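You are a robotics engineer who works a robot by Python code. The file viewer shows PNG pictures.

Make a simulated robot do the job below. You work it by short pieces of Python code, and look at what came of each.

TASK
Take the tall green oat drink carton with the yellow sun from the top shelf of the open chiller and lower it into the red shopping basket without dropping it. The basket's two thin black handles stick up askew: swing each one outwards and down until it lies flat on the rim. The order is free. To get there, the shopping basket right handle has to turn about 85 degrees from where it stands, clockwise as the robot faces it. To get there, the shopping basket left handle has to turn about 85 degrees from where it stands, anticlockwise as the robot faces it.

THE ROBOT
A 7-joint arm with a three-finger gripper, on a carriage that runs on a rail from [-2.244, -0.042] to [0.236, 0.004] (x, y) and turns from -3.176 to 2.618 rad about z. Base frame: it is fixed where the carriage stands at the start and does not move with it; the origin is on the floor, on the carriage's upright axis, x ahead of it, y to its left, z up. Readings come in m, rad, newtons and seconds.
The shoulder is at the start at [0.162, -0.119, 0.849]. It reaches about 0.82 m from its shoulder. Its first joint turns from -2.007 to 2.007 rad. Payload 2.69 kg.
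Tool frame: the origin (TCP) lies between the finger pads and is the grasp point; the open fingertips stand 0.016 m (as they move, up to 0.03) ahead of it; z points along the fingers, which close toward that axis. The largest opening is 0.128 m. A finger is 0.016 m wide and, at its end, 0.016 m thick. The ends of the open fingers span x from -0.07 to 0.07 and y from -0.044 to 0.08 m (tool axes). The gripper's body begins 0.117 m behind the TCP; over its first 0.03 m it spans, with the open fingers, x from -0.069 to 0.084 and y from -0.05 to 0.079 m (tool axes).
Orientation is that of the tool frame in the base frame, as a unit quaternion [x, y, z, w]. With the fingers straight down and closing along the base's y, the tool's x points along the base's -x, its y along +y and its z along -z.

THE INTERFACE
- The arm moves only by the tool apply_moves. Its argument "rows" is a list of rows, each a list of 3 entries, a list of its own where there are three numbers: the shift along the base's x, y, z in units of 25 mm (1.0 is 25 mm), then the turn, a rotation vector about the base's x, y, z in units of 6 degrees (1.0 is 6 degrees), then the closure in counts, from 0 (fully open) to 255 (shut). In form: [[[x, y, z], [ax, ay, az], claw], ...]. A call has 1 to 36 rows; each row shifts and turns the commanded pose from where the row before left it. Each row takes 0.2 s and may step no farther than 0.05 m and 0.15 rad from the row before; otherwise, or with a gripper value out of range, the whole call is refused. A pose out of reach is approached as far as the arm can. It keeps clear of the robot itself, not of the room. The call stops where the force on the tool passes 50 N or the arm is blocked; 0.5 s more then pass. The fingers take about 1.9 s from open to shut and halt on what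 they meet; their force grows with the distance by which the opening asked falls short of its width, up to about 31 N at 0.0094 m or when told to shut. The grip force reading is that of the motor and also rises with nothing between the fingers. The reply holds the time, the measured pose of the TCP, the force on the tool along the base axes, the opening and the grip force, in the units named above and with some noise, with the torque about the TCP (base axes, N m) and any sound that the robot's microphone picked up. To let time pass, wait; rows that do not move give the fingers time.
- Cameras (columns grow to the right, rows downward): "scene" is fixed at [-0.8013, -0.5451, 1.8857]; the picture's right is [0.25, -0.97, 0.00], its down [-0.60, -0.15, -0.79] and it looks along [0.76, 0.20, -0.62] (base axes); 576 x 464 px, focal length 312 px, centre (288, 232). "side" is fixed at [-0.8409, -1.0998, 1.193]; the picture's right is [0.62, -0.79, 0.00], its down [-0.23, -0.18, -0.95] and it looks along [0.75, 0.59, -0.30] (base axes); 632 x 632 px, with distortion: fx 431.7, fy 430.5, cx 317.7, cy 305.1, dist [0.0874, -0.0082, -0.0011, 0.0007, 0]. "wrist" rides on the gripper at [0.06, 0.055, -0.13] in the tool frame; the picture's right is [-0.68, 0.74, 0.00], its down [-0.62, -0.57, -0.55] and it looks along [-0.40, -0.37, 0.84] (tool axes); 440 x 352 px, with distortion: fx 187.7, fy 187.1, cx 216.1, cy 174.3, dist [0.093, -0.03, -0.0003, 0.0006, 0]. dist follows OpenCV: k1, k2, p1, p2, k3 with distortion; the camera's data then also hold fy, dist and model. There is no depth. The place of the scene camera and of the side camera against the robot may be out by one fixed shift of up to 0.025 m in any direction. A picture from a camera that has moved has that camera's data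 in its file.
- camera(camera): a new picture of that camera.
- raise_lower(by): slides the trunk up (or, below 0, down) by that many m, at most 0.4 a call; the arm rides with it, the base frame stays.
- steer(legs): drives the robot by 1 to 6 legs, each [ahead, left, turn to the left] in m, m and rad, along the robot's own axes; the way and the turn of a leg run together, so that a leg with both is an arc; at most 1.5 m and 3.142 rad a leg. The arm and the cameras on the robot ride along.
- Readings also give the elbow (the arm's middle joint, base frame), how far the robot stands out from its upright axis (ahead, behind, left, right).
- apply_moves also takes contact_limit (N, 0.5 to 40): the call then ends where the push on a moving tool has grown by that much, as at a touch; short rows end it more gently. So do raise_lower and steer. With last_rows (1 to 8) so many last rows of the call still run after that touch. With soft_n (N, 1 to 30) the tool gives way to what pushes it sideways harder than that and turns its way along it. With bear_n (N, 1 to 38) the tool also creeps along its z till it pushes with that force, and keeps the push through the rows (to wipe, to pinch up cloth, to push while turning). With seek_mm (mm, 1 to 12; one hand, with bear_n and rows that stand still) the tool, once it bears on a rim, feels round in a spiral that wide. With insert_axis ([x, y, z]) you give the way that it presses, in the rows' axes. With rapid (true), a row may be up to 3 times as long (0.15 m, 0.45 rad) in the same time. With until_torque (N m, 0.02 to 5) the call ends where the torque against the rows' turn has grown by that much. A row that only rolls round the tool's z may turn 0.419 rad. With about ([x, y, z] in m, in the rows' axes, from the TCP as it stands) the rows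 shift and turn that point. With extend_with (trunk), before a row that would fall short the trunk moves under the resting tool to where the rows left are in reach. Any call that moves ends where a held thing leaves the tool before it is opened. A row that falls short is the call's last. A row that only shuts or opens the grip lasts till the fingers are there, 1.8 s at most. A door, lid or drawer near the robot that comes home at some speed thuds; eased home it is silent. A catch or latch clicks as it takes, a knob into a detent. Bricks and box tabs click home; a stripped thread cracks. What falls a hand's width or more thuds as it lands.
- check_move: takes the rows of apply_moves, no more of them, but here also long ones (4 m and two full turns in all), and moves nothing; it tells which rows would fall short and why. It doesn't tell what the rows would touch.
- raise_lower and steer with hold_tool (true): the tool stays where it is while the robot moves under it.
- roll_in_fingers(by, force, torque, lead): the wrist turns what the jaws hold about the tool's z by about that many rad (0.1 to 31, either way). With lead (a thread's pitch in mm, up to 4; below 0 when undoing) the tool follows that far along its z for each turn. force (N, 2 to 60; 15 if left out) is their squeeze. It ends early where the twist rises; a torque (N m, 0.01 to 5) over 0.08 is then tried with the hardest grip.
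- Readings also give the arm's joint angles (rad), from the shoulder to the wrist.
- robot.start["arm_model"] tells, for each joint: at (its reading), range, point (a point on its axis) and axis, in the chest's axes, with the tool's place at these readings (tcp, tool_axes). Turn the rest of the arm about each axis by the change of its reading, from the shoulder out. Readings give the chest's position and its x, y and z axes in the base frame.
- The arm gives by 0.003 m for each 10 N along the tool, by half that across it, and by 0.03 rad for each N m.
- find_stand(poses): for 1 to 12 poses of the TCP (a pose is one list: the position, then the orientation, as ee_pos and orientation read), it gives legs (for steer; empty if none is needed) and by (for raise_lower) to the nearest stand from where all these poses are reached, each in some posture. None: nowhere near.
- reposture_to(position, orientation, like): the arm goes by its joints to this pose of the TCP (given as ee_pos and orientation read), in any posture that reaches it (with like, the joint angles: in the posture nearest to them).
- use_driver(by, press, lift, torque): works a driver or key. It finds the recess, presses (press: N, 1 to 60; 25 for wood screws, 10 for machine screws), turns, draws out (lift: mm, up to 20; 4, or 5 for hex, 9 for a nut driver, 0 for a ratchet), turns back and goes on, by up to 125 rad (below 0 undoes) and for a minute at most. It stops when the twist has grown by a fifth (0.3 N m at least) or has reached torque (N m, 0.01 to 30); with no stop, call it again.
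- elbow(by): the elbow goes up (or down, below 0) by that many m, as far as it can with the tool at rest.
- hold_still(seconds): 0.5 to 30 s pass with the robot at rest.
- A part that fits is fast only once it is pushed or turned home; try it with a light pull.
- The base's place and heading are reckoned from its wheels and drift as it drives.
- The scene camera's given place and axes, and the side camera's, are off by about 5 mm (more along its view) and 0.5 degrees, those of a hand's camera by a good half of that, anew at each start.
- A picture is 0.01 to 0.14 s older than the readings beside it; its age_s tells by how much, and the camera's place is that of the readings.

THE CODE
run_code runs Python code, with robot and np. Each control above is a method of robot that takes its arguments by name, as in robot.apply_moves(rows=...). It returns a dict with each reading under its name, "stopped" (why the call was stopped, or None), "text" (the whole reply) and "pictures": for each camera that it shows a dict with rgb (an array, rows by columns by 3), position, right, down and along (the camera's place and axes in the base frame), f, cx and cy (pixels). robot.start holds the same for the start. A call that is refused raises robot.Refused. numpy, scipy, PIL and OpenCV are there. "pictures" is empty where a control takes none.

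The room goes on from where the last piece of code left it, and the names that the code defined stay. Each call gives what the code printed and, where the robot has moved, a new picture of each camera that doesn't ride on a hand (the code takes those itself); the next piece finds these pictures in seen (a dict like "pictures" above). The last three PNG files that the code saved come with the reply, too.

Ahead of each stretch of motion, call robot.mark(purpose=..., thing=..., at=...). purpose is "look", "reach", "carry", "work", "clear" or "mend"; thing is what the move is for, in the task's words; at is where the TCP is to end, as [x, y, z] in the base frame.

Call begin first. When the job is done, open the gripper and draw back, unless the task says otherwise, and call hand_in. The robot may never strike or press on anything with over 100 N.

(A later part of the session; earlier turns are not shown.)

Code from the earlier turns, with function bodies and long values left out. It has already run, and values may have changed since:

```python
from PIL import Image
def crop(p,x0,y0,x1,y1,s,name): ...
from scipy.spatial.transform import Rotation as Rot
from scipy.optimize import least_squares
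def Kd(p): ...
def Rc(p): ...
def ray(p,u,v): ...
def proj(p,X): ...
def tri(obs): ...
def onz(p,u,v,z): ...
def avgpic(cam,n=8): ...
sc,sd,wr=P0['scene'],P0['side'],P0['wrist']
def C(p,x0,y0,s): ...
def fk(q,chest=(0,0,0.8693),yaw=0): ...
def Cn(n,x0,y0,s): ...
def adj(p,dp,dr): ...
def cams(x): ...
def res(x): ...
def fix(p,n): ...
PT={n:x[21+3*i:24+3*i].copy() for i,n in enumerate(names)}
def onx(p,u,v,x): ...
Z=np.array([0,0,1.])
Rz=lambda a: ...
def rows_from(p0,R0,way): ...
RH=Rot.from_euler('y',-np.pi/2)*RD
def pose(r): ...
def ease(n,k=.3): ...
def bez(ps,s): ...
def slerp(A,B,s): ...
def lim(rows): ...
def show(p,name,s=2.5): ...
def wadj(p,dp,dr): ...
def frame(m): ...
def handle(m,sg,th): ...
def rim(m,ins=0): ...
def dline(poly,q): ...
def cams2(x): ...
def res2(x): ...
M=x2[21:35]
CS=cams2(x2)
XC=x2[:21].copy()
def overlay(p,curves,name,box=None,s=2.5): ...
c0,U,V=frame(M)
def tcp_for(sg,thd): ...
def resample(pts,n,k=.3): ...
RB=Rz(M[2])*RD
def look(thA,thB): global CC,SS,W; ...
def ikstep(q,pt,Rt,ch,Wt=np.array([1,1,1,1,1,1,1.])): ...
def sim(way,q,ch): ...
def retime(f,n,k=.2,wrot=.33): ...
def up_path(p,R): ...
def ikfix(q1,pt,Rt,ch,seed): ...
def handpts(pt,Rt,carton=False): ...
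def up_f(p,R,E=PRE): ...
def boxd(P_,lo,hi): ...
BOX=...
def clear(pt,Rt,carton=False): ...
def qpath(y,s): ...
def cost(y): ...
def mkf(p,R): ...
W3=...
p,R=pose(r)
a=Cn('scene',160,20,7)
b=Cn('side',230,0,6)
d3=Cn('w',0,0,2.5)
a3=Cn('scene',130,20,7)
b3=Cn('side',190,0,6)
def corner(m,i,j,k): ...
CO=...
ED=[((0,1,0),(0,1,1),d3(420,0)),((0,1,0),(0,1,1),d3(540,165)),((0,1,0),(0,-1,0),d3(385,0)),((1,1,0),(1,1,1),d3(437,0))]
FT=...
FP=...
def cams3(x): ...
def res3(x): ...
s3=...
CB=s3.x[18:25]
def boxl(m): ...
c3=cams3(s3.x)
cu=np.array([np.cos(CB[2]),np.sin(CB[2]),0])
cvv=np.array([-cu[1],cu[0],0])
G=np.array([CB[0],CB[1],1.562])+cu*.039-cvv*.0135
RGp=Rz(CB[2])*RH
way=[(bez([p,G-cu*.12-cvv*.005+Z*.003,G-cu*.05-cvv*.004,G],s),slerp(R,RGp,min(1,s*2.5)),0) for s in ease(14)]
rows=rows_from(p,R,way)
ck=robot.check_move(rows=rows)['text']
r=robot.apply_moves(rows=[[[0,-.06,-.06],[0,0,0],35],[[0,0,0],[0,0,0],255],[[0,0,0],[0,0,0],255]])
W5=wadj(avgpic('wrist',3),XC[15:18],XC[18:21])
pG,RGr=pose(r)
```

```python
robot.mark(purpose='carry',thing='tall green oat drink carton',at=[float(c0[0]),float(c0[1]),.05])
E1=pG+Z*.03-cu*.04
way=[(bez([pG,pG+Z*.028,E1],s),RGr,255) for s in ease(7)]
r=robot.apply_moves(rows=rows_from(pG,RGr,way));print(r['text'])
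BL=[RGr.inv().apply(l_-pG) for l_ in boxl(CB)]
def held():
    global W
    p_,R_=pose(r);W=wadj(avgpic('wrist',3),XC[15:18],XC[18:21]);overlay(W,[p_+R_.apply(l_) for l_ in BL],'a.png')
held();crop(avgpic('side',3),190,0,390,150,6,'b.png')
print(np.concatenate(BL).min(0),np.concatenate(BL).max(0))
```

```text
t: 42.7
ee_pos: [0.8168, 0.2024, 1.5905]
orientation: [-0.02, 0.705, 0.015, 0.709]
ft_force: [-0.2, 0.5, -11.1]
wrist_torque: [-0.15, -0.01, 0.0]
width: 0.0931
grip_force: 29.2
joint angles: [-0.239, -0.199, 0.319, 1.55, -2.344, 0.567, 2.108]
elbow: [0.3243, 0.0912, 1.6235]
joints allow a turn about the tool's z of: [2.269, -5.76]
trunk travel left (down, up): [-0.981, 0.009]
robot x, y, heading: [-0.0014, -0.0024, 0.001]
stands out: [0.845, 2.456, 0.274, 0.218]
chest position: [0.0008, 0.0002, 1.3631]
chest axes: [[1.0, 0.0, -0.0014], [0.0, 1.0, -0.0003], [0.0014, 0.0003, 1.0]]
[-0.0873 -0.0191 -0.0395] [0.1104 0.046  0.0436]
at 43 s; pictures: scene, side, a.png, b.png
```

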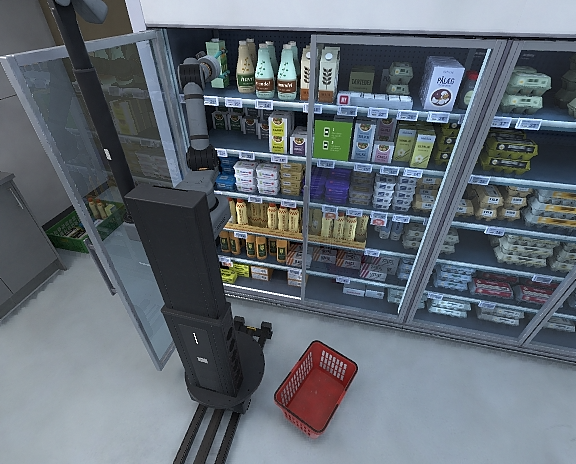

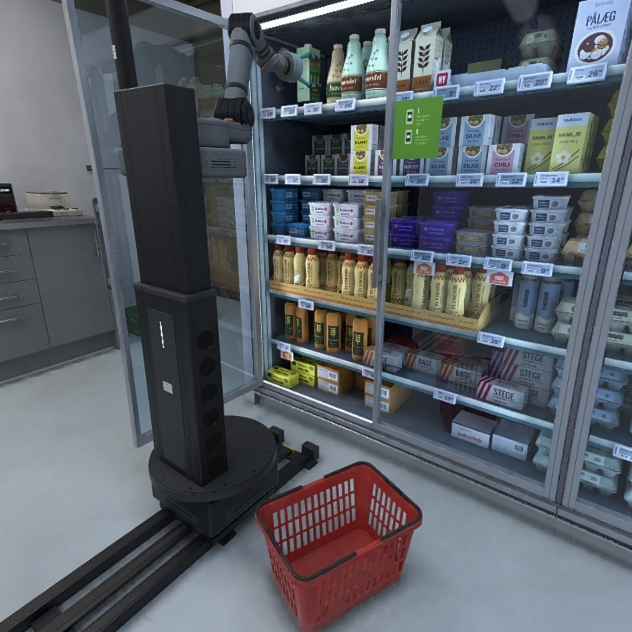

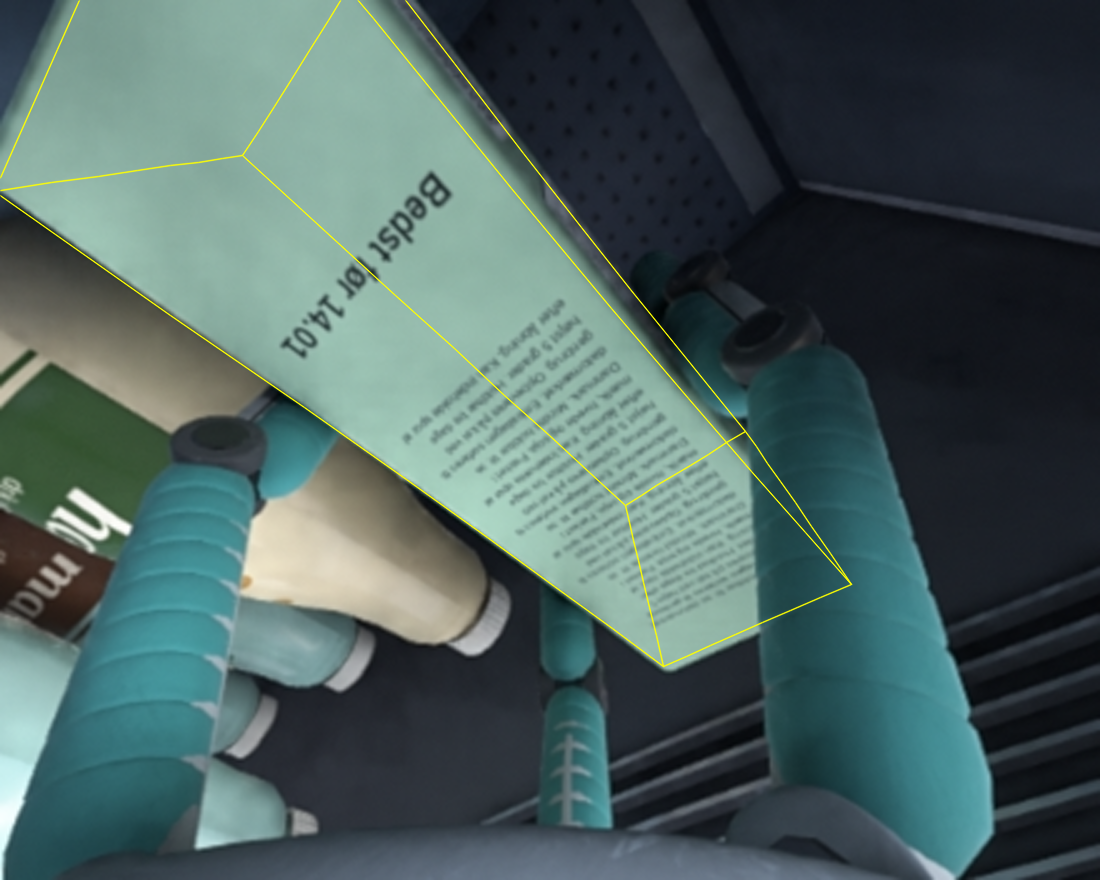

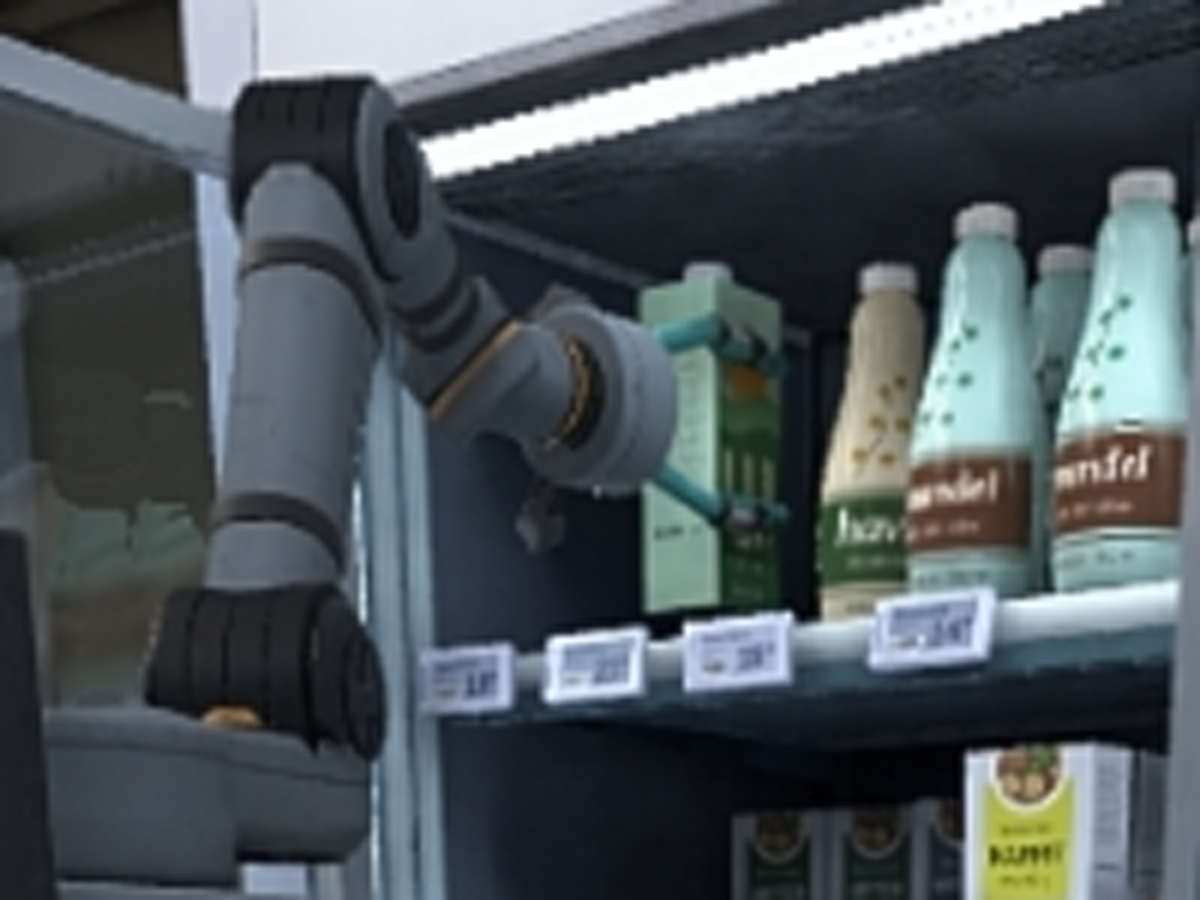

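```python
p,R=pose(r);ch=(0,0,1.363);qn=np.array(r['joint angles'])
OUT=np.array([.655,.195,1.59])
TB=np.array([c0[0],c0[1],1.11])-V*.0135+U*.004
qa=qn.copy()
for s in np.linspace(0,1,8):qa,_=ikstep(qa,p+(OUT-p)*s,R,ch)
qb,_=ikfix(1.35,TB,RB,ch,[.3,.7,1.7,-.3,.9,-1.6]);print(qa,qb)
BOX[2]=([.695,-2,0],[1.1,.5,1.46])
def qp2(y,s): return bez([qa]+[qa+(qb-qa)*(i+1)/4+y[7*i:7*i+7] for i in range(3)]+[qb],s)
def cost2(y):
    o=[y*.05];prev=None
    for s in np.linspace(0,1,31):
        q=qp2(y,s);pp,RR,_=fk(q,ch);Rt=Rot.from_matrix(RR)
        o.append(np.maximum(0,np.array([.09,.08,min(.06,.02+s*.4),.06,.04,.05])-clear(pp,Rt,True))*15)
        o.append([max(0,.85-q[5])*.5,max(0,-.16-q[2])*2,max(0,q[3]-2.25)*2,max(0,abs(q[1])-.5)*.3])
        if prev is not None:o+= [(pp-prev[0])*2.5,(Rt*prev[1].inv()).as_rotvec()*.7]
        prev=(pp,Rt)
    return np.concatenate(o)
y2=least_squares(cost2,np.zeros(21),max_nfev=25).x
from scipy.ndimage import gaussian_filter1d
raw=[(p+(OUT-p)*s,R) for s in np.linspace(0,1,30)[:-1]]+[(fk(qp2(y2,s),ch)[0],Rot.from_matrix(fk(qp2(y2,s),ch)[1])) for s in np.linspace(0,1,200)]
PP=gaussian_filter1d(np.array([raw[0][0]]*20+[a_ for a_,b_ in raw]+[TB]*20),4,axis=0,mode='nearest')
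RV=gaussian_filter1d(np.array([(b_*R.inv()).as_rotvec() for b_ in [R]*20+[b_ for a_,b_ in raw]+[RB]*20]),4,axis=0,mode='nearest')
def fd(s):
    t=s*(len(PP)-1);g=lambda A:np.array([np.interp(t,np.arange(len(A)),A[:,j]) for j in range(3)]);return g(PP),Rot.from_rotvec(g(RV))*R
way=[(a_,b_,255) for a_,b_ in retime(fd,36,.14,wrot=.36)]
rows=rows_from(p,R,way);print(lim(rows))
sim(way,qn,ch)
print(np.array([clear(a_,b_,True) for a_,b_,g in way]))
print(robot.check_move(rows=rows)['text'])
```

```text
[-0.3576 -0.2858 -0.1792  2.1719 -2.3407  0.8345  2.0265] [ 1.35    0.3693  0.7032  1.8191 -0.1857  0.7191 -1.5402]
(np.float64(0.044561909430515745), np.float64(0.12378648074913667))
0 [0.81  0.202 1.59 ] [-0.24 -0.21  0.3   1.58 -2.36  0.58  2.12] el [0.32 0.09 1.63] wr [0.53 0.19 1.59] 0.0
1 [0.795 0.201 1.59 ] [-0.24 -0.23  0.25  1.65 -2.38  0.61  2.13] el [0.31 0.08 1.63] wr [0.52 0.19 1.59] 0.0
2 [0.771 0.2   1.59 ] [-0.24 -0.25  0.18  1.76 -2.4   0.66  2.13] el [0.29 0.08 1.64] wr [0.49 0.19 1.59] 0.0
3 [0.737 0.199 1.59 ] [-0.26 -0.27  0.08  1.89 -2.4   0.72  2.12] el [0.26 0.07 1.65] wr [0.46 0.18 1.59] 0.0
4 [0.696 0.197 1.59 ] [-0.3  -0.28 -0.05  2.04 -2.38  0.78  2.09] el [0.23 0.06 1.65] wr [0.42 0.18 1.59] 0.0
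5 [0.654 0.201 1.579] [-0.39 -0.28 -0.16  2.17 -2.3   0.86  2.02] el [0.2  0.05 1.65] wr [0.37 0.19 1.58] 0.0
6 [0.624 0.209 1.546] [-0.5  -0.25 -0.19  2.24 -2.15  0.95  1.94] el [0.18 0.06 1.65] wr [0.35 0.21 1.58] 0.0
7 [0.601 0.207 1.513] [-0.59 -0.22 -0.2   2.28 -2.    1.03  1.85] el [0.17 0.07 1.65] wr [0.33 0.23 1.57] 0.0
8 [0.58  0.194 1.485] [-0.65 -0.19 -0.21  2.29 -1.86  1.1   1.75] el [0.17 0.08 1.65] wr [0.32 0.24 1.57] 0.0
9 [0.562 0.176 1.462] [-0.68 -0.16 -0.21  2.29 -1.74  1.16  1.64] el [0.16 0.08 1.65] wr [0.31 0.24 1.57] 0.0
10 [0.546 0.155 1.443] [-0.69 -0.13 -0.22  2.29 -1.62  1.21  1.53] el [0.16 0.08 1.65] wr [0.31 0.24 1.57] 0.0
11 [0.532 0.132 1.426] [-0.69 -0.1  -0.22  2.27 -1.52  1.26  1.41] el [0.16 0.08 1.65] wr [0.32 0.24 1.57] 0.0
12 [0.518 0.106 1.412] [-0.66 -0.08 -0.22  2.25 -1.42  1.3   1.29] el [0.16 0.08 1.65] wr [0.33 0.23 1.58] 0.0
13 [0.506 0.079 1.399] [-0.62 -0.05 -0.22  2.23 -1.33  1.34  1.16] el [0.17 0.07 1.65] wr [0.34 0.21 1.58] 0.0
14 [0.495 0.05  1.389] [-0.55 -0.03 -0.21  2.2  -1.24  1.38  1.01] el [0.17 0.07 1.65] wr [0.36 0.19 1.59] 0.0
15 [0.484 0.017 1.379] [-0.47 -0.   -0.21  2.17 -1.15  1.4   0.86] el [0.18 0.06 1.65] wr [0.38 0.16 1.6 ] 0.0
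16 [ 0.474 -0.02   1.37 ] [-0.36  0.02 -0.2   2.14 -1.06  1.42  0.69] el [0.19 0.05 1.65] wr [0.4  0.12 1.6 ] 0.0
17 [ 0.463 -0.062  1.361] [-0.22  0.05 -0.19  2.12 -0.97  1.42  0.51] el [0.19 0.03 1.65] wr [0.42 0.07 1.6 ] 0.0
18 [ 0.45  -0.104  1.352] [-0.09  0.07 -0.18  2.11 -0.89  1.41  0.33] el [0.2  0.01 1.65] wr [0.43 0.02 1.6 ] 0.0
19 [ 0.435 -0.145  1.343] [ 0.05  0.09 -0.17  2.1  -0.82  1.38  0.17] el [ 0.2  -0.01  1.65] wr [ 0.43 -0.04  1.6 ] 0.0
20 [ 0.416 -0.184  1.334] [ 0.19  0.1  -0.16  2.11 -0.75  1.35  0.01] el [ 0.2  -0.03  1.65] wr [ 0.42 -0.09  1.6 ] 0.0
21 [ 0.394 -0.222  1.323] [ 0.32  0.12 -0.14  2.12 -0.68  1.31 -0.14] el [ 0.2  -0.05  1.65] wr [ 0.41 -0.14  1.59] 0.0
22 [ 0.369 -0.256  1.311] [ 0.45  0.13 -0.12  2.14 -0.62  1.26 -0.29] el [ 0.2  -0.07  1.65] wr [ 0.39 -0.19  1.58] 0.0
23 [ 0.341 -0.288  1.297] [ 0.58  0.14 -0.09  2.16 -0.55  1.21 -0.44] el [ 0.2  -0.09  1.65] wr [ 0.36 -0.24  1.57] 0.0
24 [ 0.311 -0.318  1.283] [ 0.71  0.15 -0.05  2.17 -0.49  1.15 -0.59] el [ 0.19 -0.12  1.65] wr [ 0.33 -0.28  1.56] 0.0
25 [ 0.279 -0.344  1.267] [ 0.83  0.16 -0.01  2.19 -0.43  1.09 -0.74] el [ 0.18 -0.14  1.65] wr [ 0.3  -0.32  1.55] 0.0
26 [ 0.246 -0.369  1.25 ] [ 0.94  0.18  0.05  2.2  -0.37  1.03 -0.88] el [ 0.17 -0.17  1.65] wr [ 0.26 -0.36  1.53] 0.0
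27 [ 0.213 -0.393  1.232] [ 1.05  0.19  0.12  2.19 -0.32  0.96 -1.01] el [ 0.16 -0.2   1.64] wr [ 0.22 -0.39  1.51] 0.0
28 [ 0.18  -0.416  1.213] [ 1.15  0.2   0.21  2.17 -0.27  0.9  -1.13] el [ 0.15 -0.23  1.64] wr [ 0.19 -0.42  1.49] 0.0
29 [ 0.148 -0.439  1.193] [ 1.23  0.21  0.3   2.13 -0.24  0.85 -1.24] el [ 0.13 -0.27  1.63] wr [ 0.15 -0.44  1.47] 0.0
30 [ 0.117 -0.463  1.172] [ 1.31  0.21  0.4   2.07 -0.21  0.8  -1.33] el [ 0.11 -0.3   1.61] wr [ 0.12 -0.47  1.45] 0.0
31 [ 0.089 -0.485  1.151] [ 1.36  0.22  0.5   2.   -0.19  0.76 -1.4 ] el [ 0.09 -0.32  1.6 ] wr [ 0.09 -0.49  1.43] 0.0
32 [ 0.067 -0.502  1.134] [ 1.4   0.22  0.58  1.94 -0.18  0.73 -1.44] el [ 0.08 -0.34  1.58] wr [ 0.07 -0.51  1.41] 0.0
33 [ 0.052 -0.515  1.121] [ 1.43  0.22  0.64  1.89 -0.18  0.71 -1.47] el [ 0.07 -0.35  1.57] wr [ 0.05 -0.52  1.4 ] 0.0
34 [ 0.043 -0.522  1.113] [ 1.45  0.22  0.68  1.86 -0.18  0.71 -1.49] el [ 0.06 -0.36  1.56] wr [ 0.04 -0.52  1.39] 0.0
35 [ 0.039 -0.525  1.11 ] [ 1.45  0.22  0.69  1.85 -0.18  0.7  -1.49] el [ 0.06 -0.37  1.56] wr [ 0.04 -0.53  1.39] 0.0
[[0.4178 0.5808 0.015  0.126  0.0441 0.0818]
 [0.4171 0.5762 0.0149 0.1304 0.0441 0.0807]
 [0.4163 0.5698 0.0148 0.1358 0.0442 0.0774]
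 [0.4174 0.5626 0.0147 0.1358 0.0443 0.0699]
 [0.4168 0.5563 0.0148 0.1356 0.0448 0.0695]
 [0.4262 0.5538 0.0021 0.1451 0.0551 0.0653]
 [0.4423 0.5466 0.0322 0.158  0.0837 0.0549]
 [0.4356 0.5251 0.0637 0.1604 0.1156 0.0513]
 [0.4203 0.4996 0.074  0.1512 0.144  0.0532]
 [0.4    0.4718 0.0835 0.1404 0.1693 0.0494]
 [0.3766 0.4439 0.0713 0.131  0.1922 0.0496]
 [0.3516 0.4183 0.0586 0.1259 0.2135 0.0543]
 [0.3234 0.3959 0.0586 0.1265 0.2304 0.0639]
 [0.291  0.3767 0.0665 0.1133 0.2463 0.0791]
 [0.2565 0.36   0.0751 0.1109 0.2428 0.1012]
 [0.2195 0.3394 0.0846 0.12   0.2192 0.1321]
 [0.1792 0.2961 0.0959 0.1351 0.1968 0.1726]
 [0.1391 0.2527 0.1094 0.1549 0.1801 0.2227]
 [0.1081 0.215  0.1246 0.1657 0.1727 0.2763]
 [0.0942 0.1849 0.1422 0.179  0.174  0.3308]
 [0.0917 0.1523 0.1601 0.1976 0.183  0.3847]
 [0.0949 0.1294 0.1809 0.2207 0.1987 0.4344]
 [0.1114 0.1208 0.2053 0.2479 0.2206 0.4748]
 [0.138  0.1245 0.233  0.2785 0.2481 0.5127]
 [0.1682 0.1376 0.2632 0.3117 0.2804 0.5478]
 [0.2003 0.1582 0.2953 0.3469 0.3165 0.5802]
 [0.2336 0.185  0.3286 0.3834 0.3554 0.6102]
 [0.2673 0.2164 0.3623 0.4205 0.3964 0.6382]
 [0.3007 0.2504 0.3957 0.4576 0.4381 0.6649]
 [0.3332 0.2859 0.4282 0.4945 0.4793 0.6906]
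 [0.3645 0.3216 0.4595 0.5309 0.5194 0.7156]
 [0.3922 0.3545 0.4872 0.5644 0.5552 0.7378]
 [0.4136 0.3805 0.5086 0.5908 0.5824 0.7547]
 [0.4291 0.3993 0.5241 0.6099 0.6018 0.7667]
 [0.4386 0.4109 0.5336 0.6219 0.6137 0.774 ]
 [0.4424 0.4155 0.5374 0.6266 0.6184 0.7768]]
every row is in reach
at 43 s; pictures: scene, side
```

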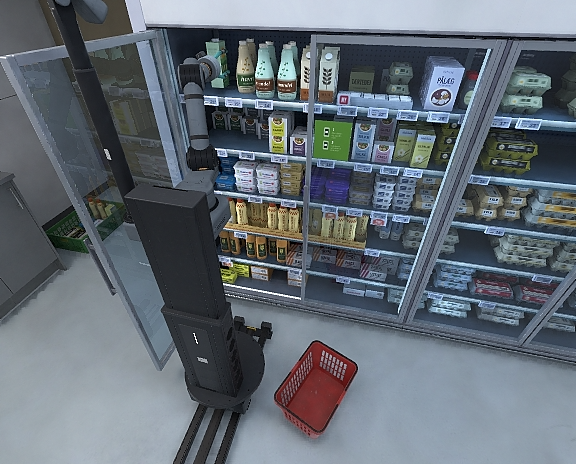

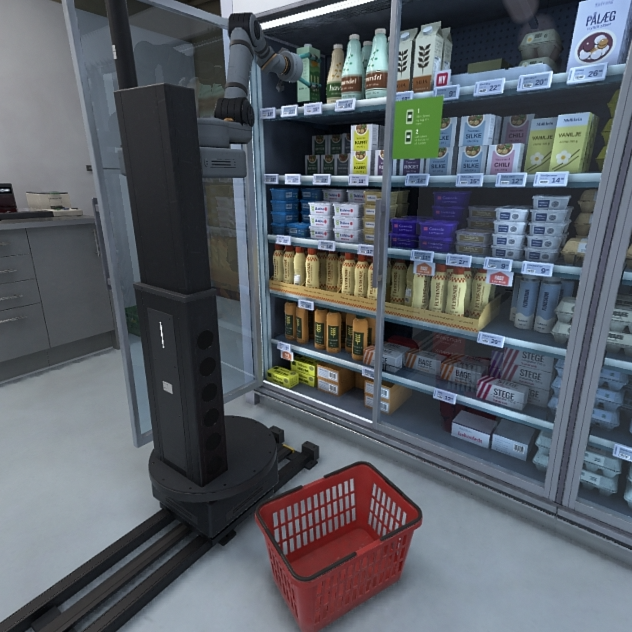

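```python
b=C(c3['side'],230,0,6)
for X in[.62,.65,.68,.71]:print(X,onx(*b(500,96),X),onx(c3['w'],720/2.5,588/2.5,X),onx(c3['w'],720/2.5,645/2.5,X))
dz=np.interp(np.arange(36),[1,3,4,5,6,7,8,9,11],[0,.003,.006,.016,.031,.03,.02,.01,0])
way2=[(a_+Z*d_,b_,g) for (a_,b_,g),d_ in zip(way,dz)]
fine=[(A[0]+(B[0]-A[0])*s,slerp(A[1],B[1],s)) for A,B in zip(way2,way2[1:]) for s in(0,.33,.67)]
cl=np.array([clear(a_,b_,True) for a_,b_ in fine]);print(cl.min(0));print(cl[9:27,[2,4]].T)
rows=rows_from(p,R,way2);print(lim(rows));print(robot.check_move(rows=rows)['text'])
```

```text
0.62 [0.62   0.0323 1.7193] [0.62   0.2261 1.6464] [0.62   0.2115 1.6706]
0.65 [0.65   0.056  1.7301] [0.65   0.2131 1.6861] [0.65   0.1937 1.7182]
0.68 [0.68   0.0797 1.7409] [0.68   0.2002 1.7257] [0.68   0.1759 1.7658]
0.71 [0.71   0.1035 1.7516] [0.71   0.1872 1.7653] [0.71   0.158  1.8134]
[0.0907 0.1208 0.0126 0.11   0.0388 0.0494]
[[0.0177 0.0191 0.0199 0.0208 0.0202 0.0191 0.0181 0.0126 0.0205 0.0322 0.0426 0.0533 0.0637 0.0729 0.0824 0.0819 0.0801 0.0806]
 [0.0413 0.0405 0.0396 0.0388 0.0395 0.0393 0.0391 0.0433 0.0479 0.0529 0.0637 0.0749 0.086  0.0985 0.1116 0.1243 0.1358 0.1477]]
(np.float64(0.04464047016062419), np.float64(0.12378648074913667))
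every row is in reach
at 43 s; pictures: scene, side
```

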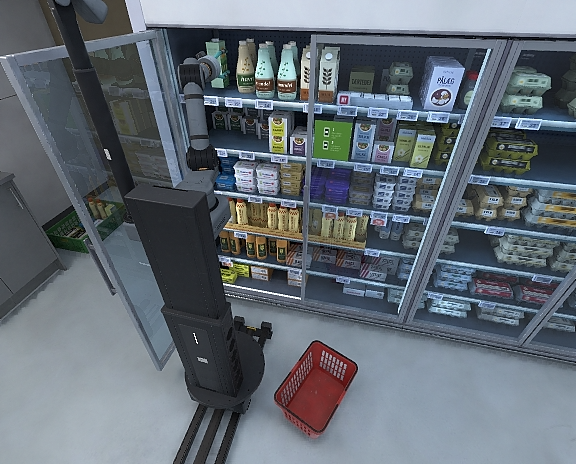

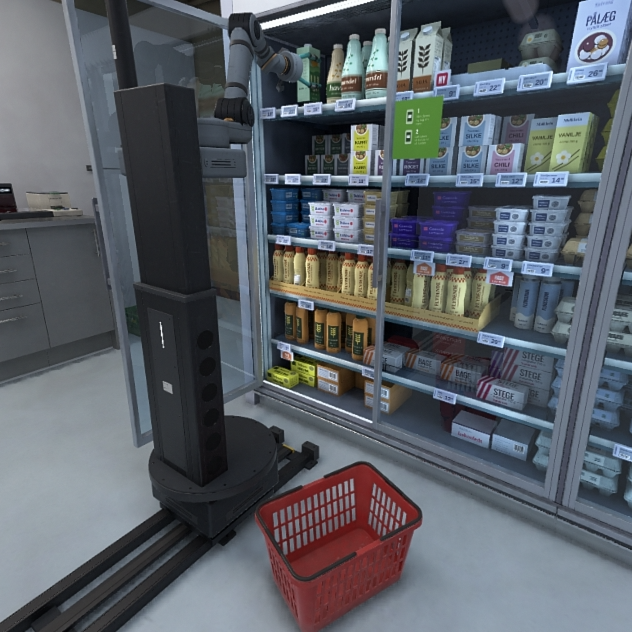

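```python
dz[5]+=.005;dz[6]+=.007;dz[7]+=.004
way2=[(a_+Z*d_,b_,g) for (a_,b_,g),d_ in zip(way,dz)]
rows=rows_from(p,R,way2);print(lim(rows))
r=robot.apply_moves(rows=rows);print(r['text'])
held()
```

```text
(np.float64(0.048073466254892866), np.float64(0.12378648074913667))
t: 51.1
ee_pos: [0.0368, -0.5252, 1.1141]
orientation: [0.183, 0.983, 0.0, -0.002]
ft_force: [0.4, 0.1, -10.3]
wrist_torque: [-0.15, 0.0, 0.04]
width: 0.0931
grip_force: 29.4
joint angles: [1.375, 0.335, 0.688, 1.834, -0.194, 0.719, -1.522]
elbow: [0.0593, -0.3608, 1.5638]
joints allow a turn about the tool's z of: [4.712, -1.571]
trunk travel left (down, up): [-0.981, 0.009]
robot x, y, heading: [-0.0014, -0.0024, 0.001]
stands out: [0.448, 2.456, 0.233, 0.589]
chest position: [-0.001, -0.0016, 1.3628]
chest axes: [[1.0, 0.0, 0.0], [0.0, 1.0, 0.0007], [0.0, -0.0007, 1.0]]
at 51 s; pictures: scene, side, a.png
```

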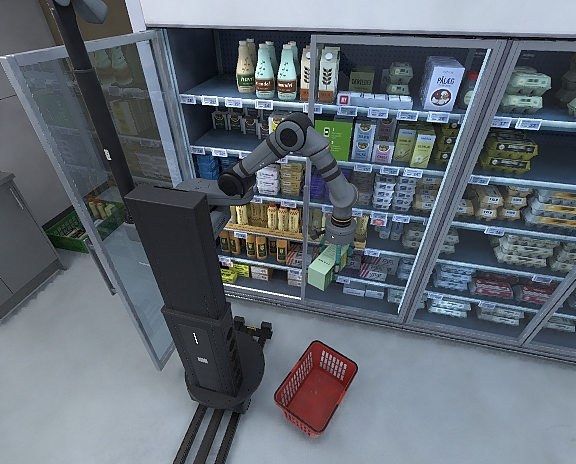

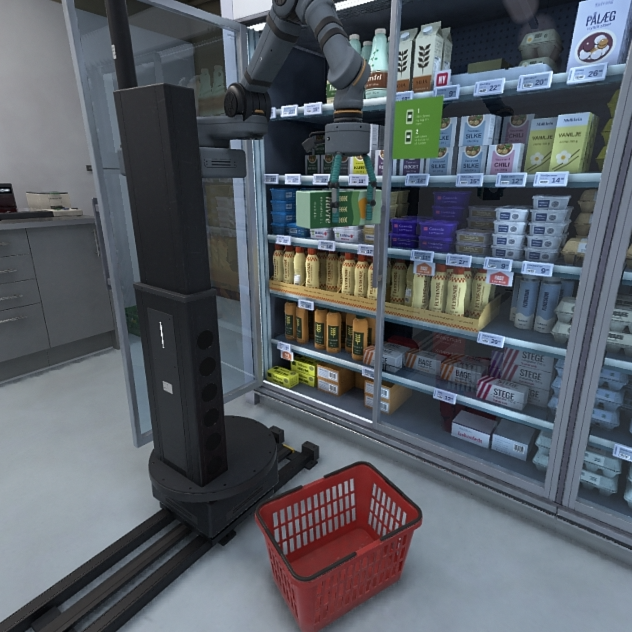

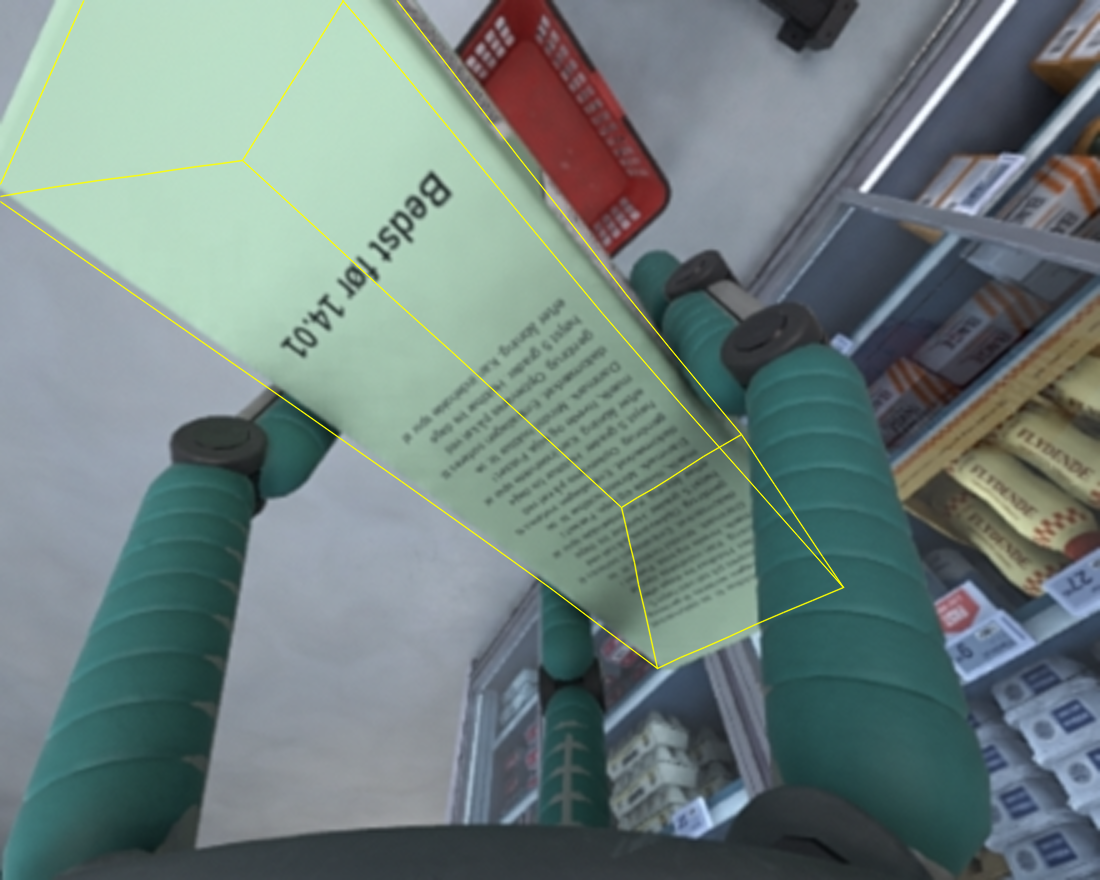

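```python
r=robot.raise_lower(by=-.4);print(r['stopped'],r['ee_pos'],r['ft_force'])
assert r['stopped'] is None
r=robot.raise_lower(by=-.4);print(r['text'])
p,R=pose(r)
W=wadj(avgpic('wrist',3),XC[15:18],XC[18:21]);SS=fix(avgpic('side',3),'side')
cv_=[rim(M)]+[p+R.apply(l_) for l_ in BL]
overlay(W,cv_,'a.png');overlay(SS,cv_,'b.png',(240,400,440,632),5)
print(robot.check_move(rows=rows_from(p,R,[(np.r_[TB[:2],z],RB,255) for z in(.2,.1,.04)]))['text'])
```

```text
None [0.0369, -0.5236, 0.7129] [0.1, 0.5, -10.1]
t: 61.5
ee_pos: [0.0367, -0.5239, 0.3124]
orientation: [0.183, 0.983, 0.0, -0.002]
ft_force: [0.2, -0.4, -10.1]
wrist_torque: [-0.21, -0.02, 0.02]
width: 0.0931
grip_force: 29.5
joint angles: [1.384, 0.323, 0.689, 1.836, -0.192, 0.716, -1.517]
elbow: [0.0585, -0.363, 0.7615]
trunk travel left (down, up): [-0.181, 0.809]
robot x, y, heading: [-0.0014, -0.0024, 0.001]
stands out: [0.448, 2.456, 0.234, 0.589]
chest position: [-0.0005, -0.0016, 0.563]
chest axes: [[1.0, 0.0, -0.0001], [0.0, 1.0, 0.0009], [0.0001, -0.0009, 1.0]]
every row is in reach
at 61 s; pictures: scene, side, a.png, b.png
```

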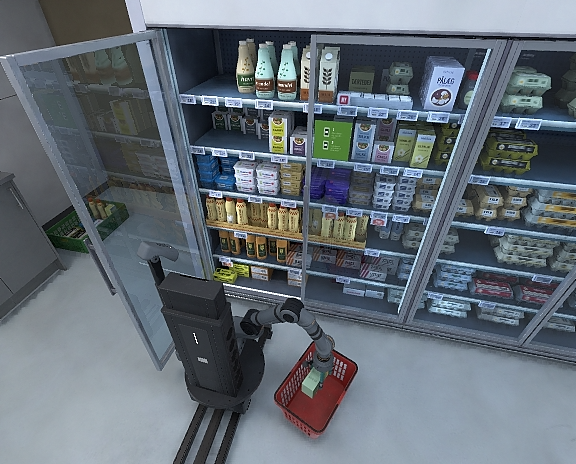

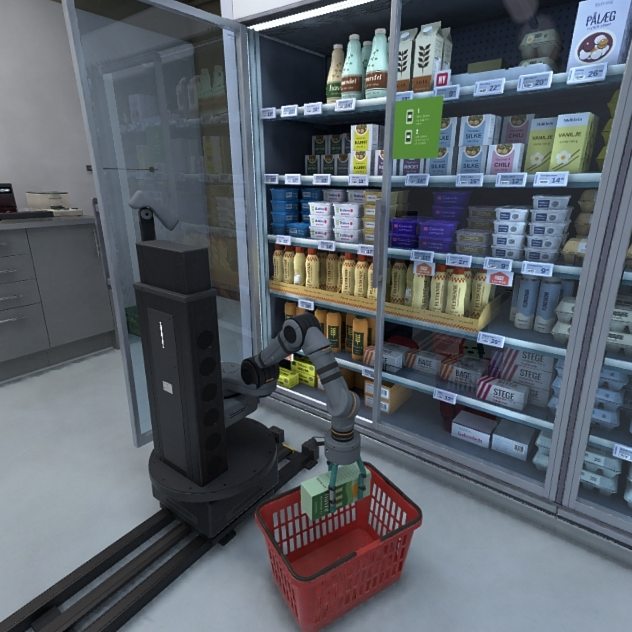

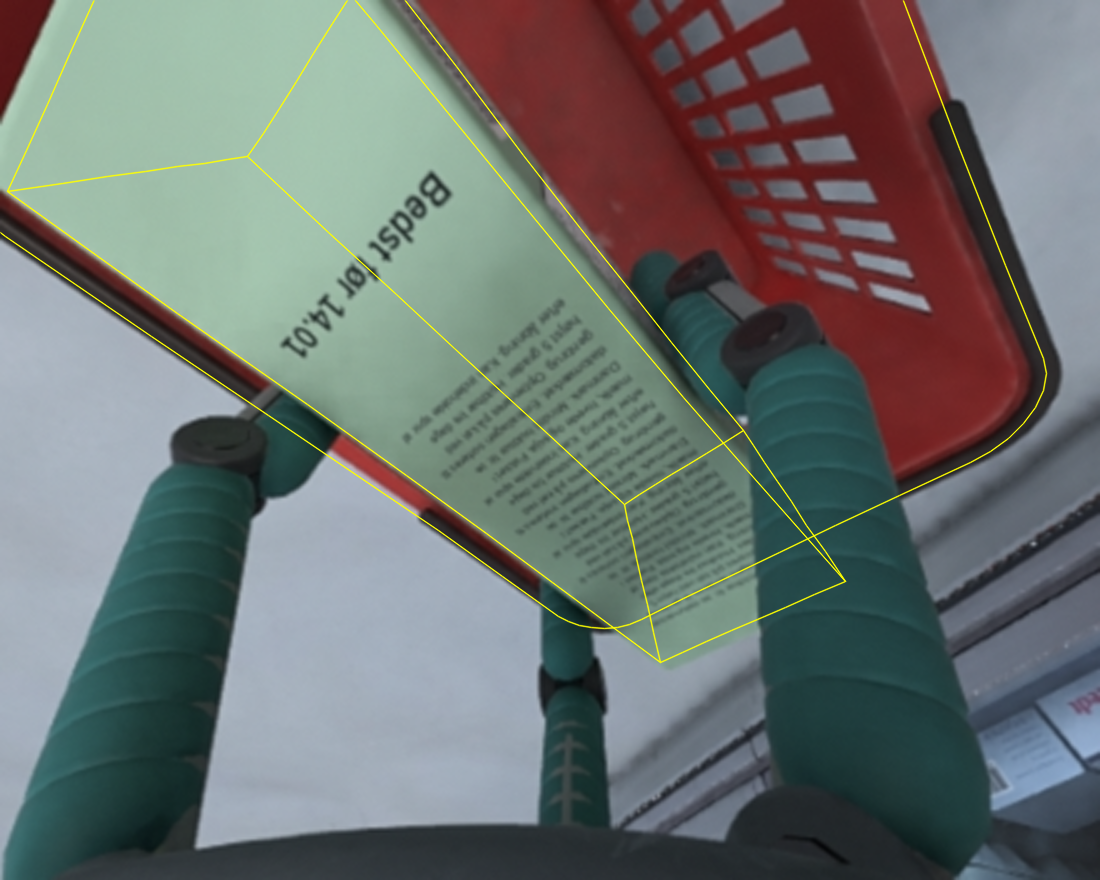

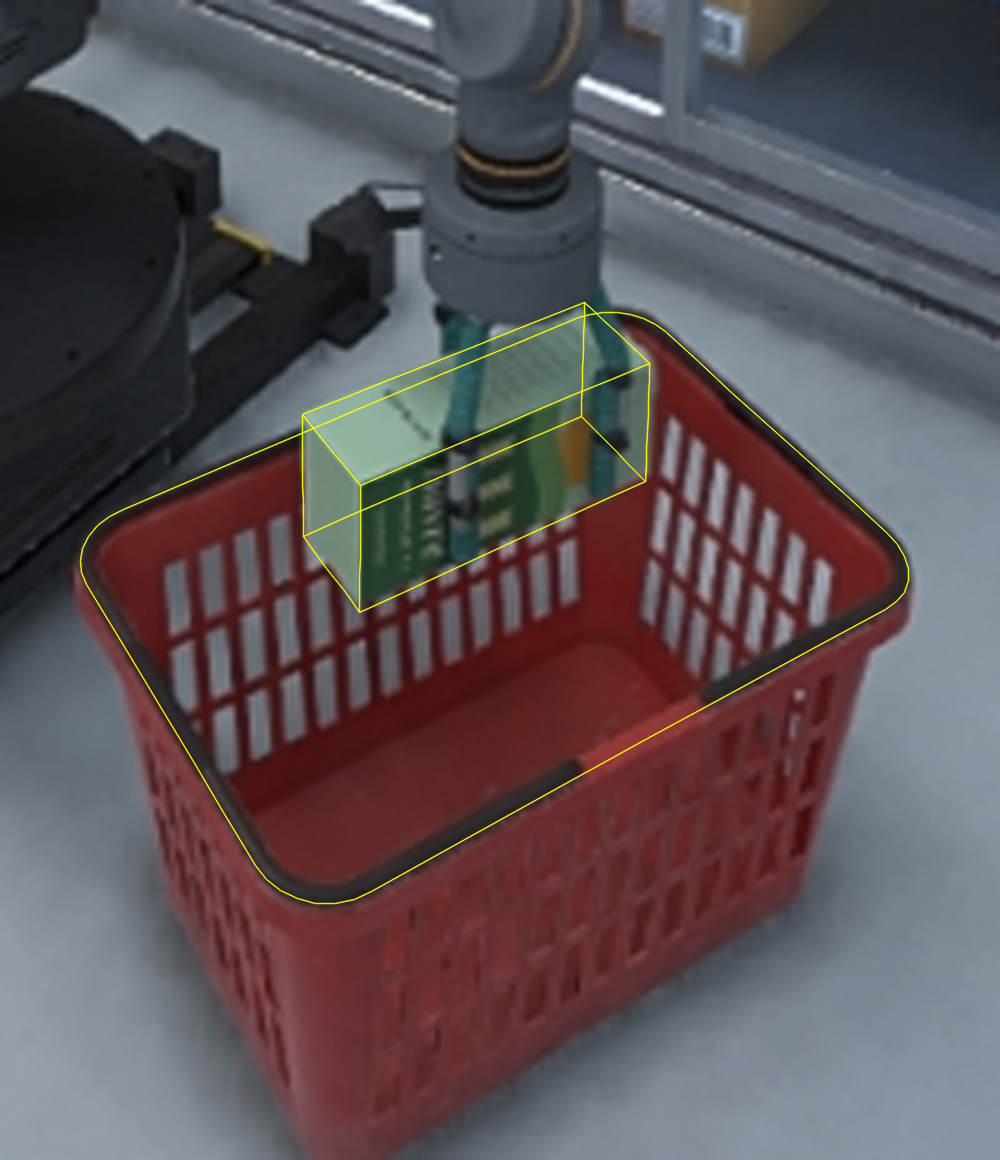

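```python
E=np.r_[TB[:2],.088]
r=robot.apply_moves(rows=rows_from(p,RB,[(p+(E-p)*s,RB,255) for s in ease(11)]));print(r['stopped'],r['ee_pos'],r['ft_force'])
assert r['stopped'] is None
r=robot.apply_moves(rows=[[[0,0,-.11],[0,0,0],255]]*18,contact_limit=7);print(r['text'])
held();crop(avgpic('side',3),240,400,440,632,5,'b.png')
```

```text
None [0.0389, -0.5258, 0.0886] [-0.7, -0.2, -10.6]
t: 69.2
ee_pos: [0.039, -0.527, 0.044]
orientation: [0.182, 0.983, 0.001, 0.004]
ft_force: [0.1, -0.4, -8.2]
wrist_torque: [-0.05, 0.09, 0.02]
width: 0.0931
grip_force: 29.0
joint angles: [1.395, 0.311, 1.529, 1.382, -0.035, 0.267, -1.436]
elbow: [0.049, -0.4387, 0.5384]
joints allow a turn about the tool's z of: [4.712, -1.745]
trunk travel left (down, up): [-0.181, 0.809]
robot x, y, heading: [-0.0014, -0.0024, 0.001]
stands out: [0.448, 2.456, 0.234, 0.592]
chest position: [-0.0005, -0.0015, 0.563]
chest axes: [[1.0, 0.0, -0.0001], [0.0, 1.0, 0.0006], [0.0001, -0.0006, 1.0]]
stopped in row 18: the force on the tool changed by as much as was asked; the commanded pose now lies on the row's line, as far along as the tool got
at 69 s; pictures: scene, side, a.png, b.png
```

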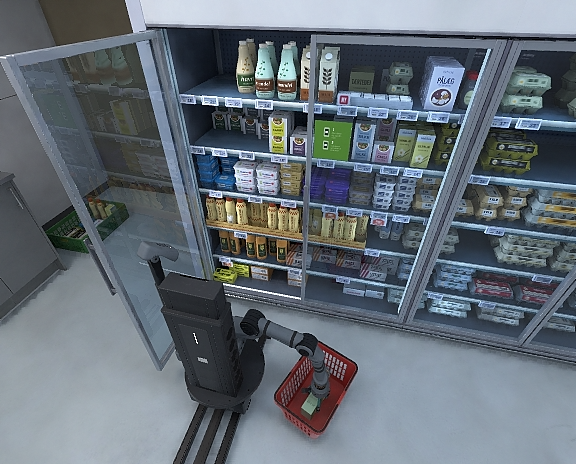

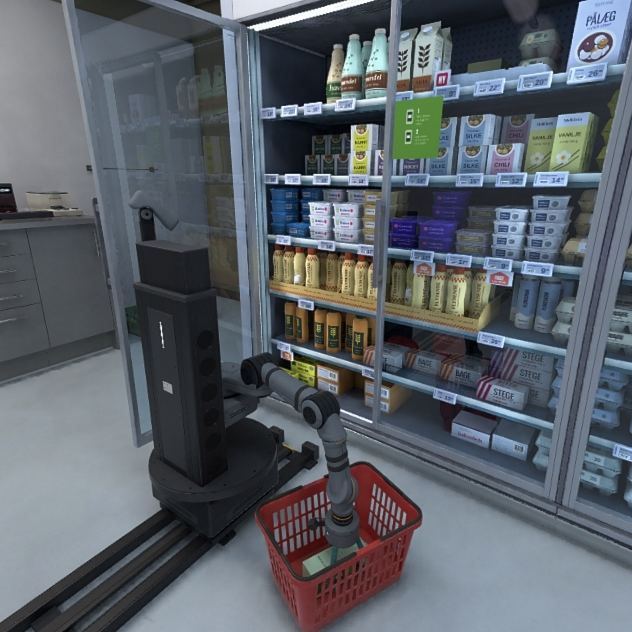

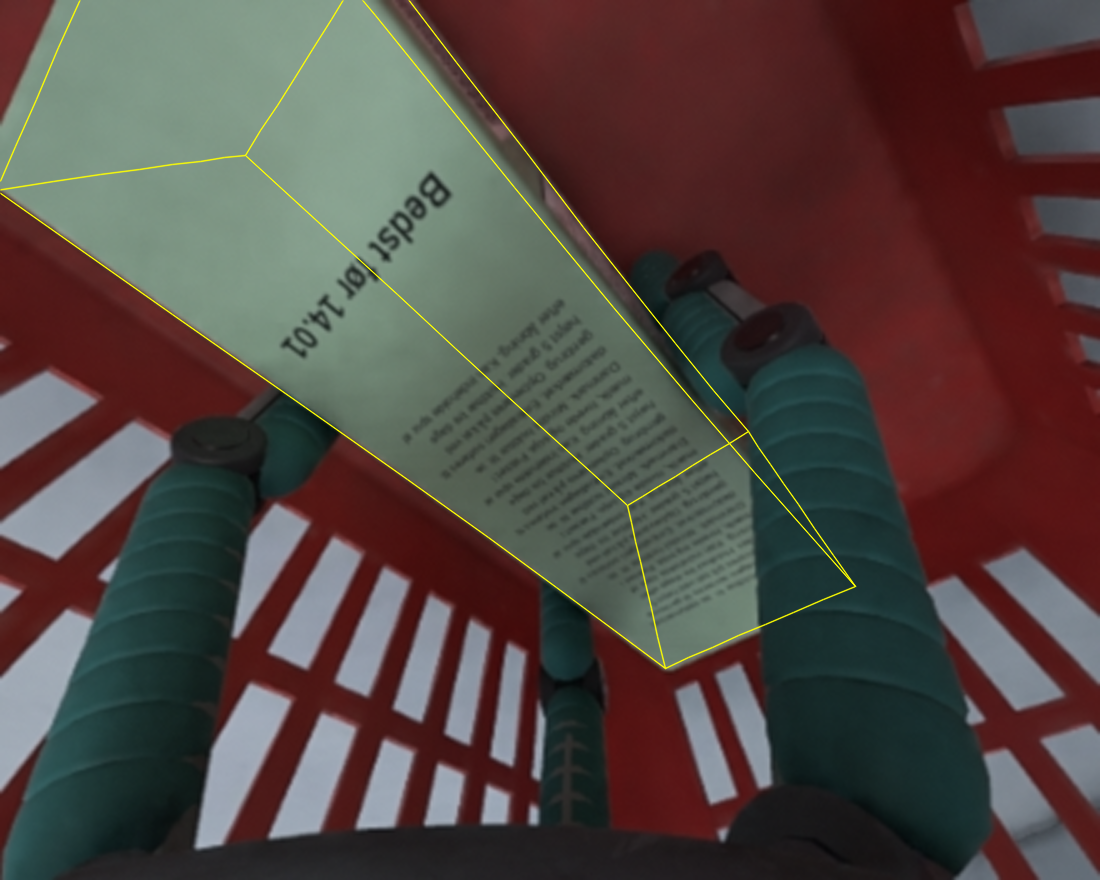

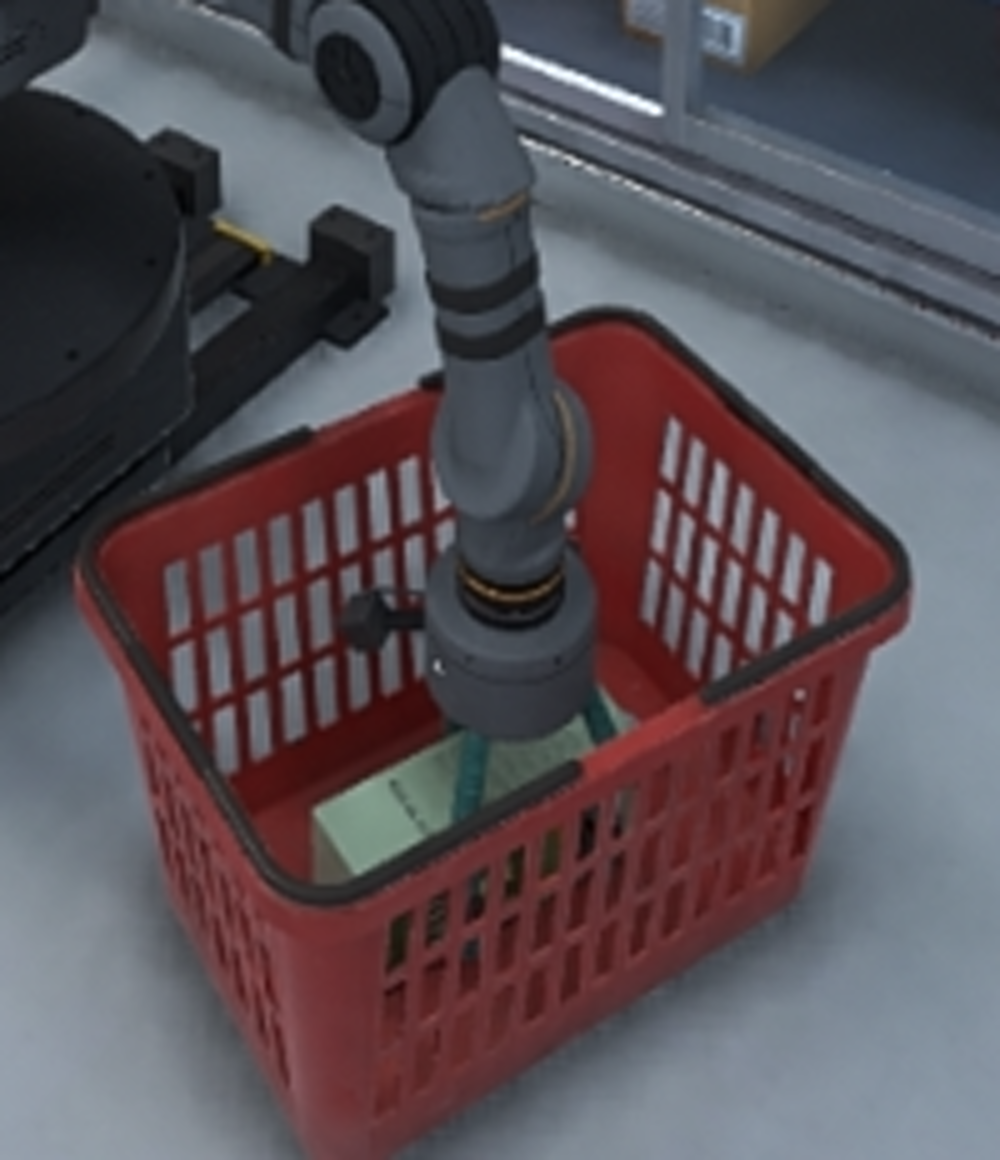

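```python
r=robot.apply_moves(rows=[[[0,0,-.04],[0,0,0],255]]*2);print(r['stopped'],r['ee_pos'],r['ft_force'],r['wrist_torque'])
if r['stopped'] is None and r['ft_force'][2]>-6.5:
    p,R=pose(r);E=p+Z*.33
    robot.mark(purpose='clear',thing='tall green oat drink carton',at=E.tolist())
    way=[(p,RB,55),(p,RB,0)]+[(p+(E-p)*s,RB,0) for s in ease(13)]
    rows=rows_from(p,RB,way);print(lim(rows))
    r=robot.apply_moves(rows=rows);print(r['text'])
    show(avgpic('wrist',3),'a.png');SF=avgpic('side',6);CF=avgpic('scene',6);crop(SF,240,400,440,632,5,'b.png')
    def df(A,B):
        A=A.astype(float);B=B.astype(float);B*=np.median(A/(B+1),axis=(0,1));return np.clip(np.abs(A-B)*3,0,255).astype(np.uint8)
    D=np.zeros((632,632+576,3),np.uint8);D[:,:632]=df(sd['rgb'],SF['rgb']);D[:464,632:]=df(sc['rgb'],CF['rgb']);Image.fromarray(D).save('c.png')
```

```text
None [0.039, -0.5267, 0.044] [0.6, 0.3, -7.1] [-0.22, -0.48, -0.04]
at 70 s; pictures: scene, side
```

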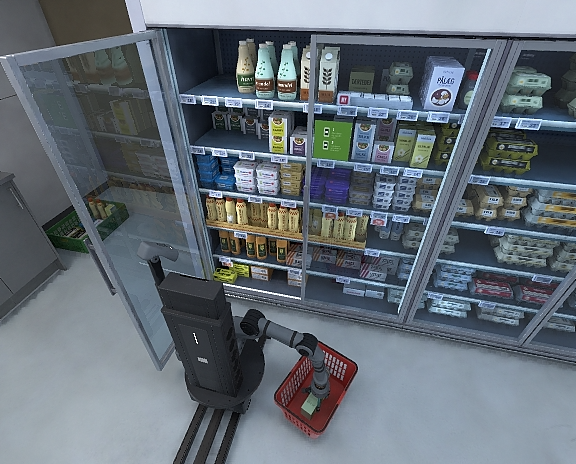

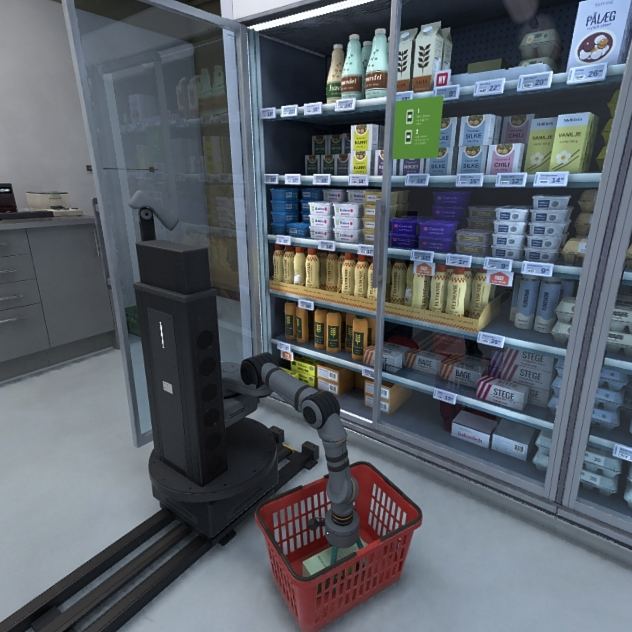

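```python
r=robot.apply_moves(rows=[[[0,0,-.05],[0,0,0],255]]*2);print(r['stopped'],r['ee_pos'],r['ft_force'],r['wrist_torque'])
if r['stopped'] is None and r['ft_force'][2]>-6.5:
    p,R=pose(r);E=p+Z*.33
    robot.mark(purpose='clear',thing='tall green oat drink carton',at=E.tolist())
    way=[(p,RB,55),(p,RB,0)]+[(p+(E-p)*s,RB,0) for s in ease(13)]
    rows=rows_from(p,RB,way);print(lim(rows))
    r=robot.apply_moves(rows=rows);print(r['text'])
    show(avgpic('wrist',3),'a.png');SF=avgpic('side',6);CF=avgpic('scene',6);crop(SF,240,400,440,632,5,'b.png')
    def df(A,B):
        A=A.astype(float);B=B.astype(float);B*=np.median(A/(B+1),axis=(0,1));return np.clip(np.abs(A-B)*3,0,255).astype(np.uint8)
    D=np.zeros((632,632+576,3),np.uint8);D[:,:632]=df(sd['rgb'],SF['rgb']);D[:464,632:]=df(sc['rgb'],CF['rgb']);Image.fromarray(D).save('c.png')
```

```text
None [0.0391, -0.5269, 0.0439] [-1.6, -0.1, 1.1] [0.44, 0.81, -0.08]
(np.float64(0.035084965641712595), np.float64(0.0))
t: 75.5
ee_pos: [0.0399, -0.5251, 0.3671]
orientation: [0.184, 0.983, 0.0, 0.001]
ft_force: [0.9, 0.9, 0.0]
wrist_torque: [0.02, 0.01, -0.02]
width: 0.1278
grip_force: 0.0
joint angles: [1.382, 0.325, 0.571, 1.78, -0.241, 0.923, -1.583]
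elbow: [0.0628, -0.3367, 0.7879]
joints allow a turn about the tool's z of: [4.887, -1.571]
trunk travel left (down, up): [-0.181, 0.809]
robot x, y, heading: [-0.0014, -0.0024, 0.001]
stands out: [0.448, 2.456, 0.234, 0.599]
chest position: [-0.0005, -0.0012, 0.563]
chest axes: [[1.0, 0.0, 0.0], [0.0, 1.0, 0.0], [0.0, 0.0, 1.0]]
at 76 s; pictures: scene, side, a.png, b.png, c.png
```

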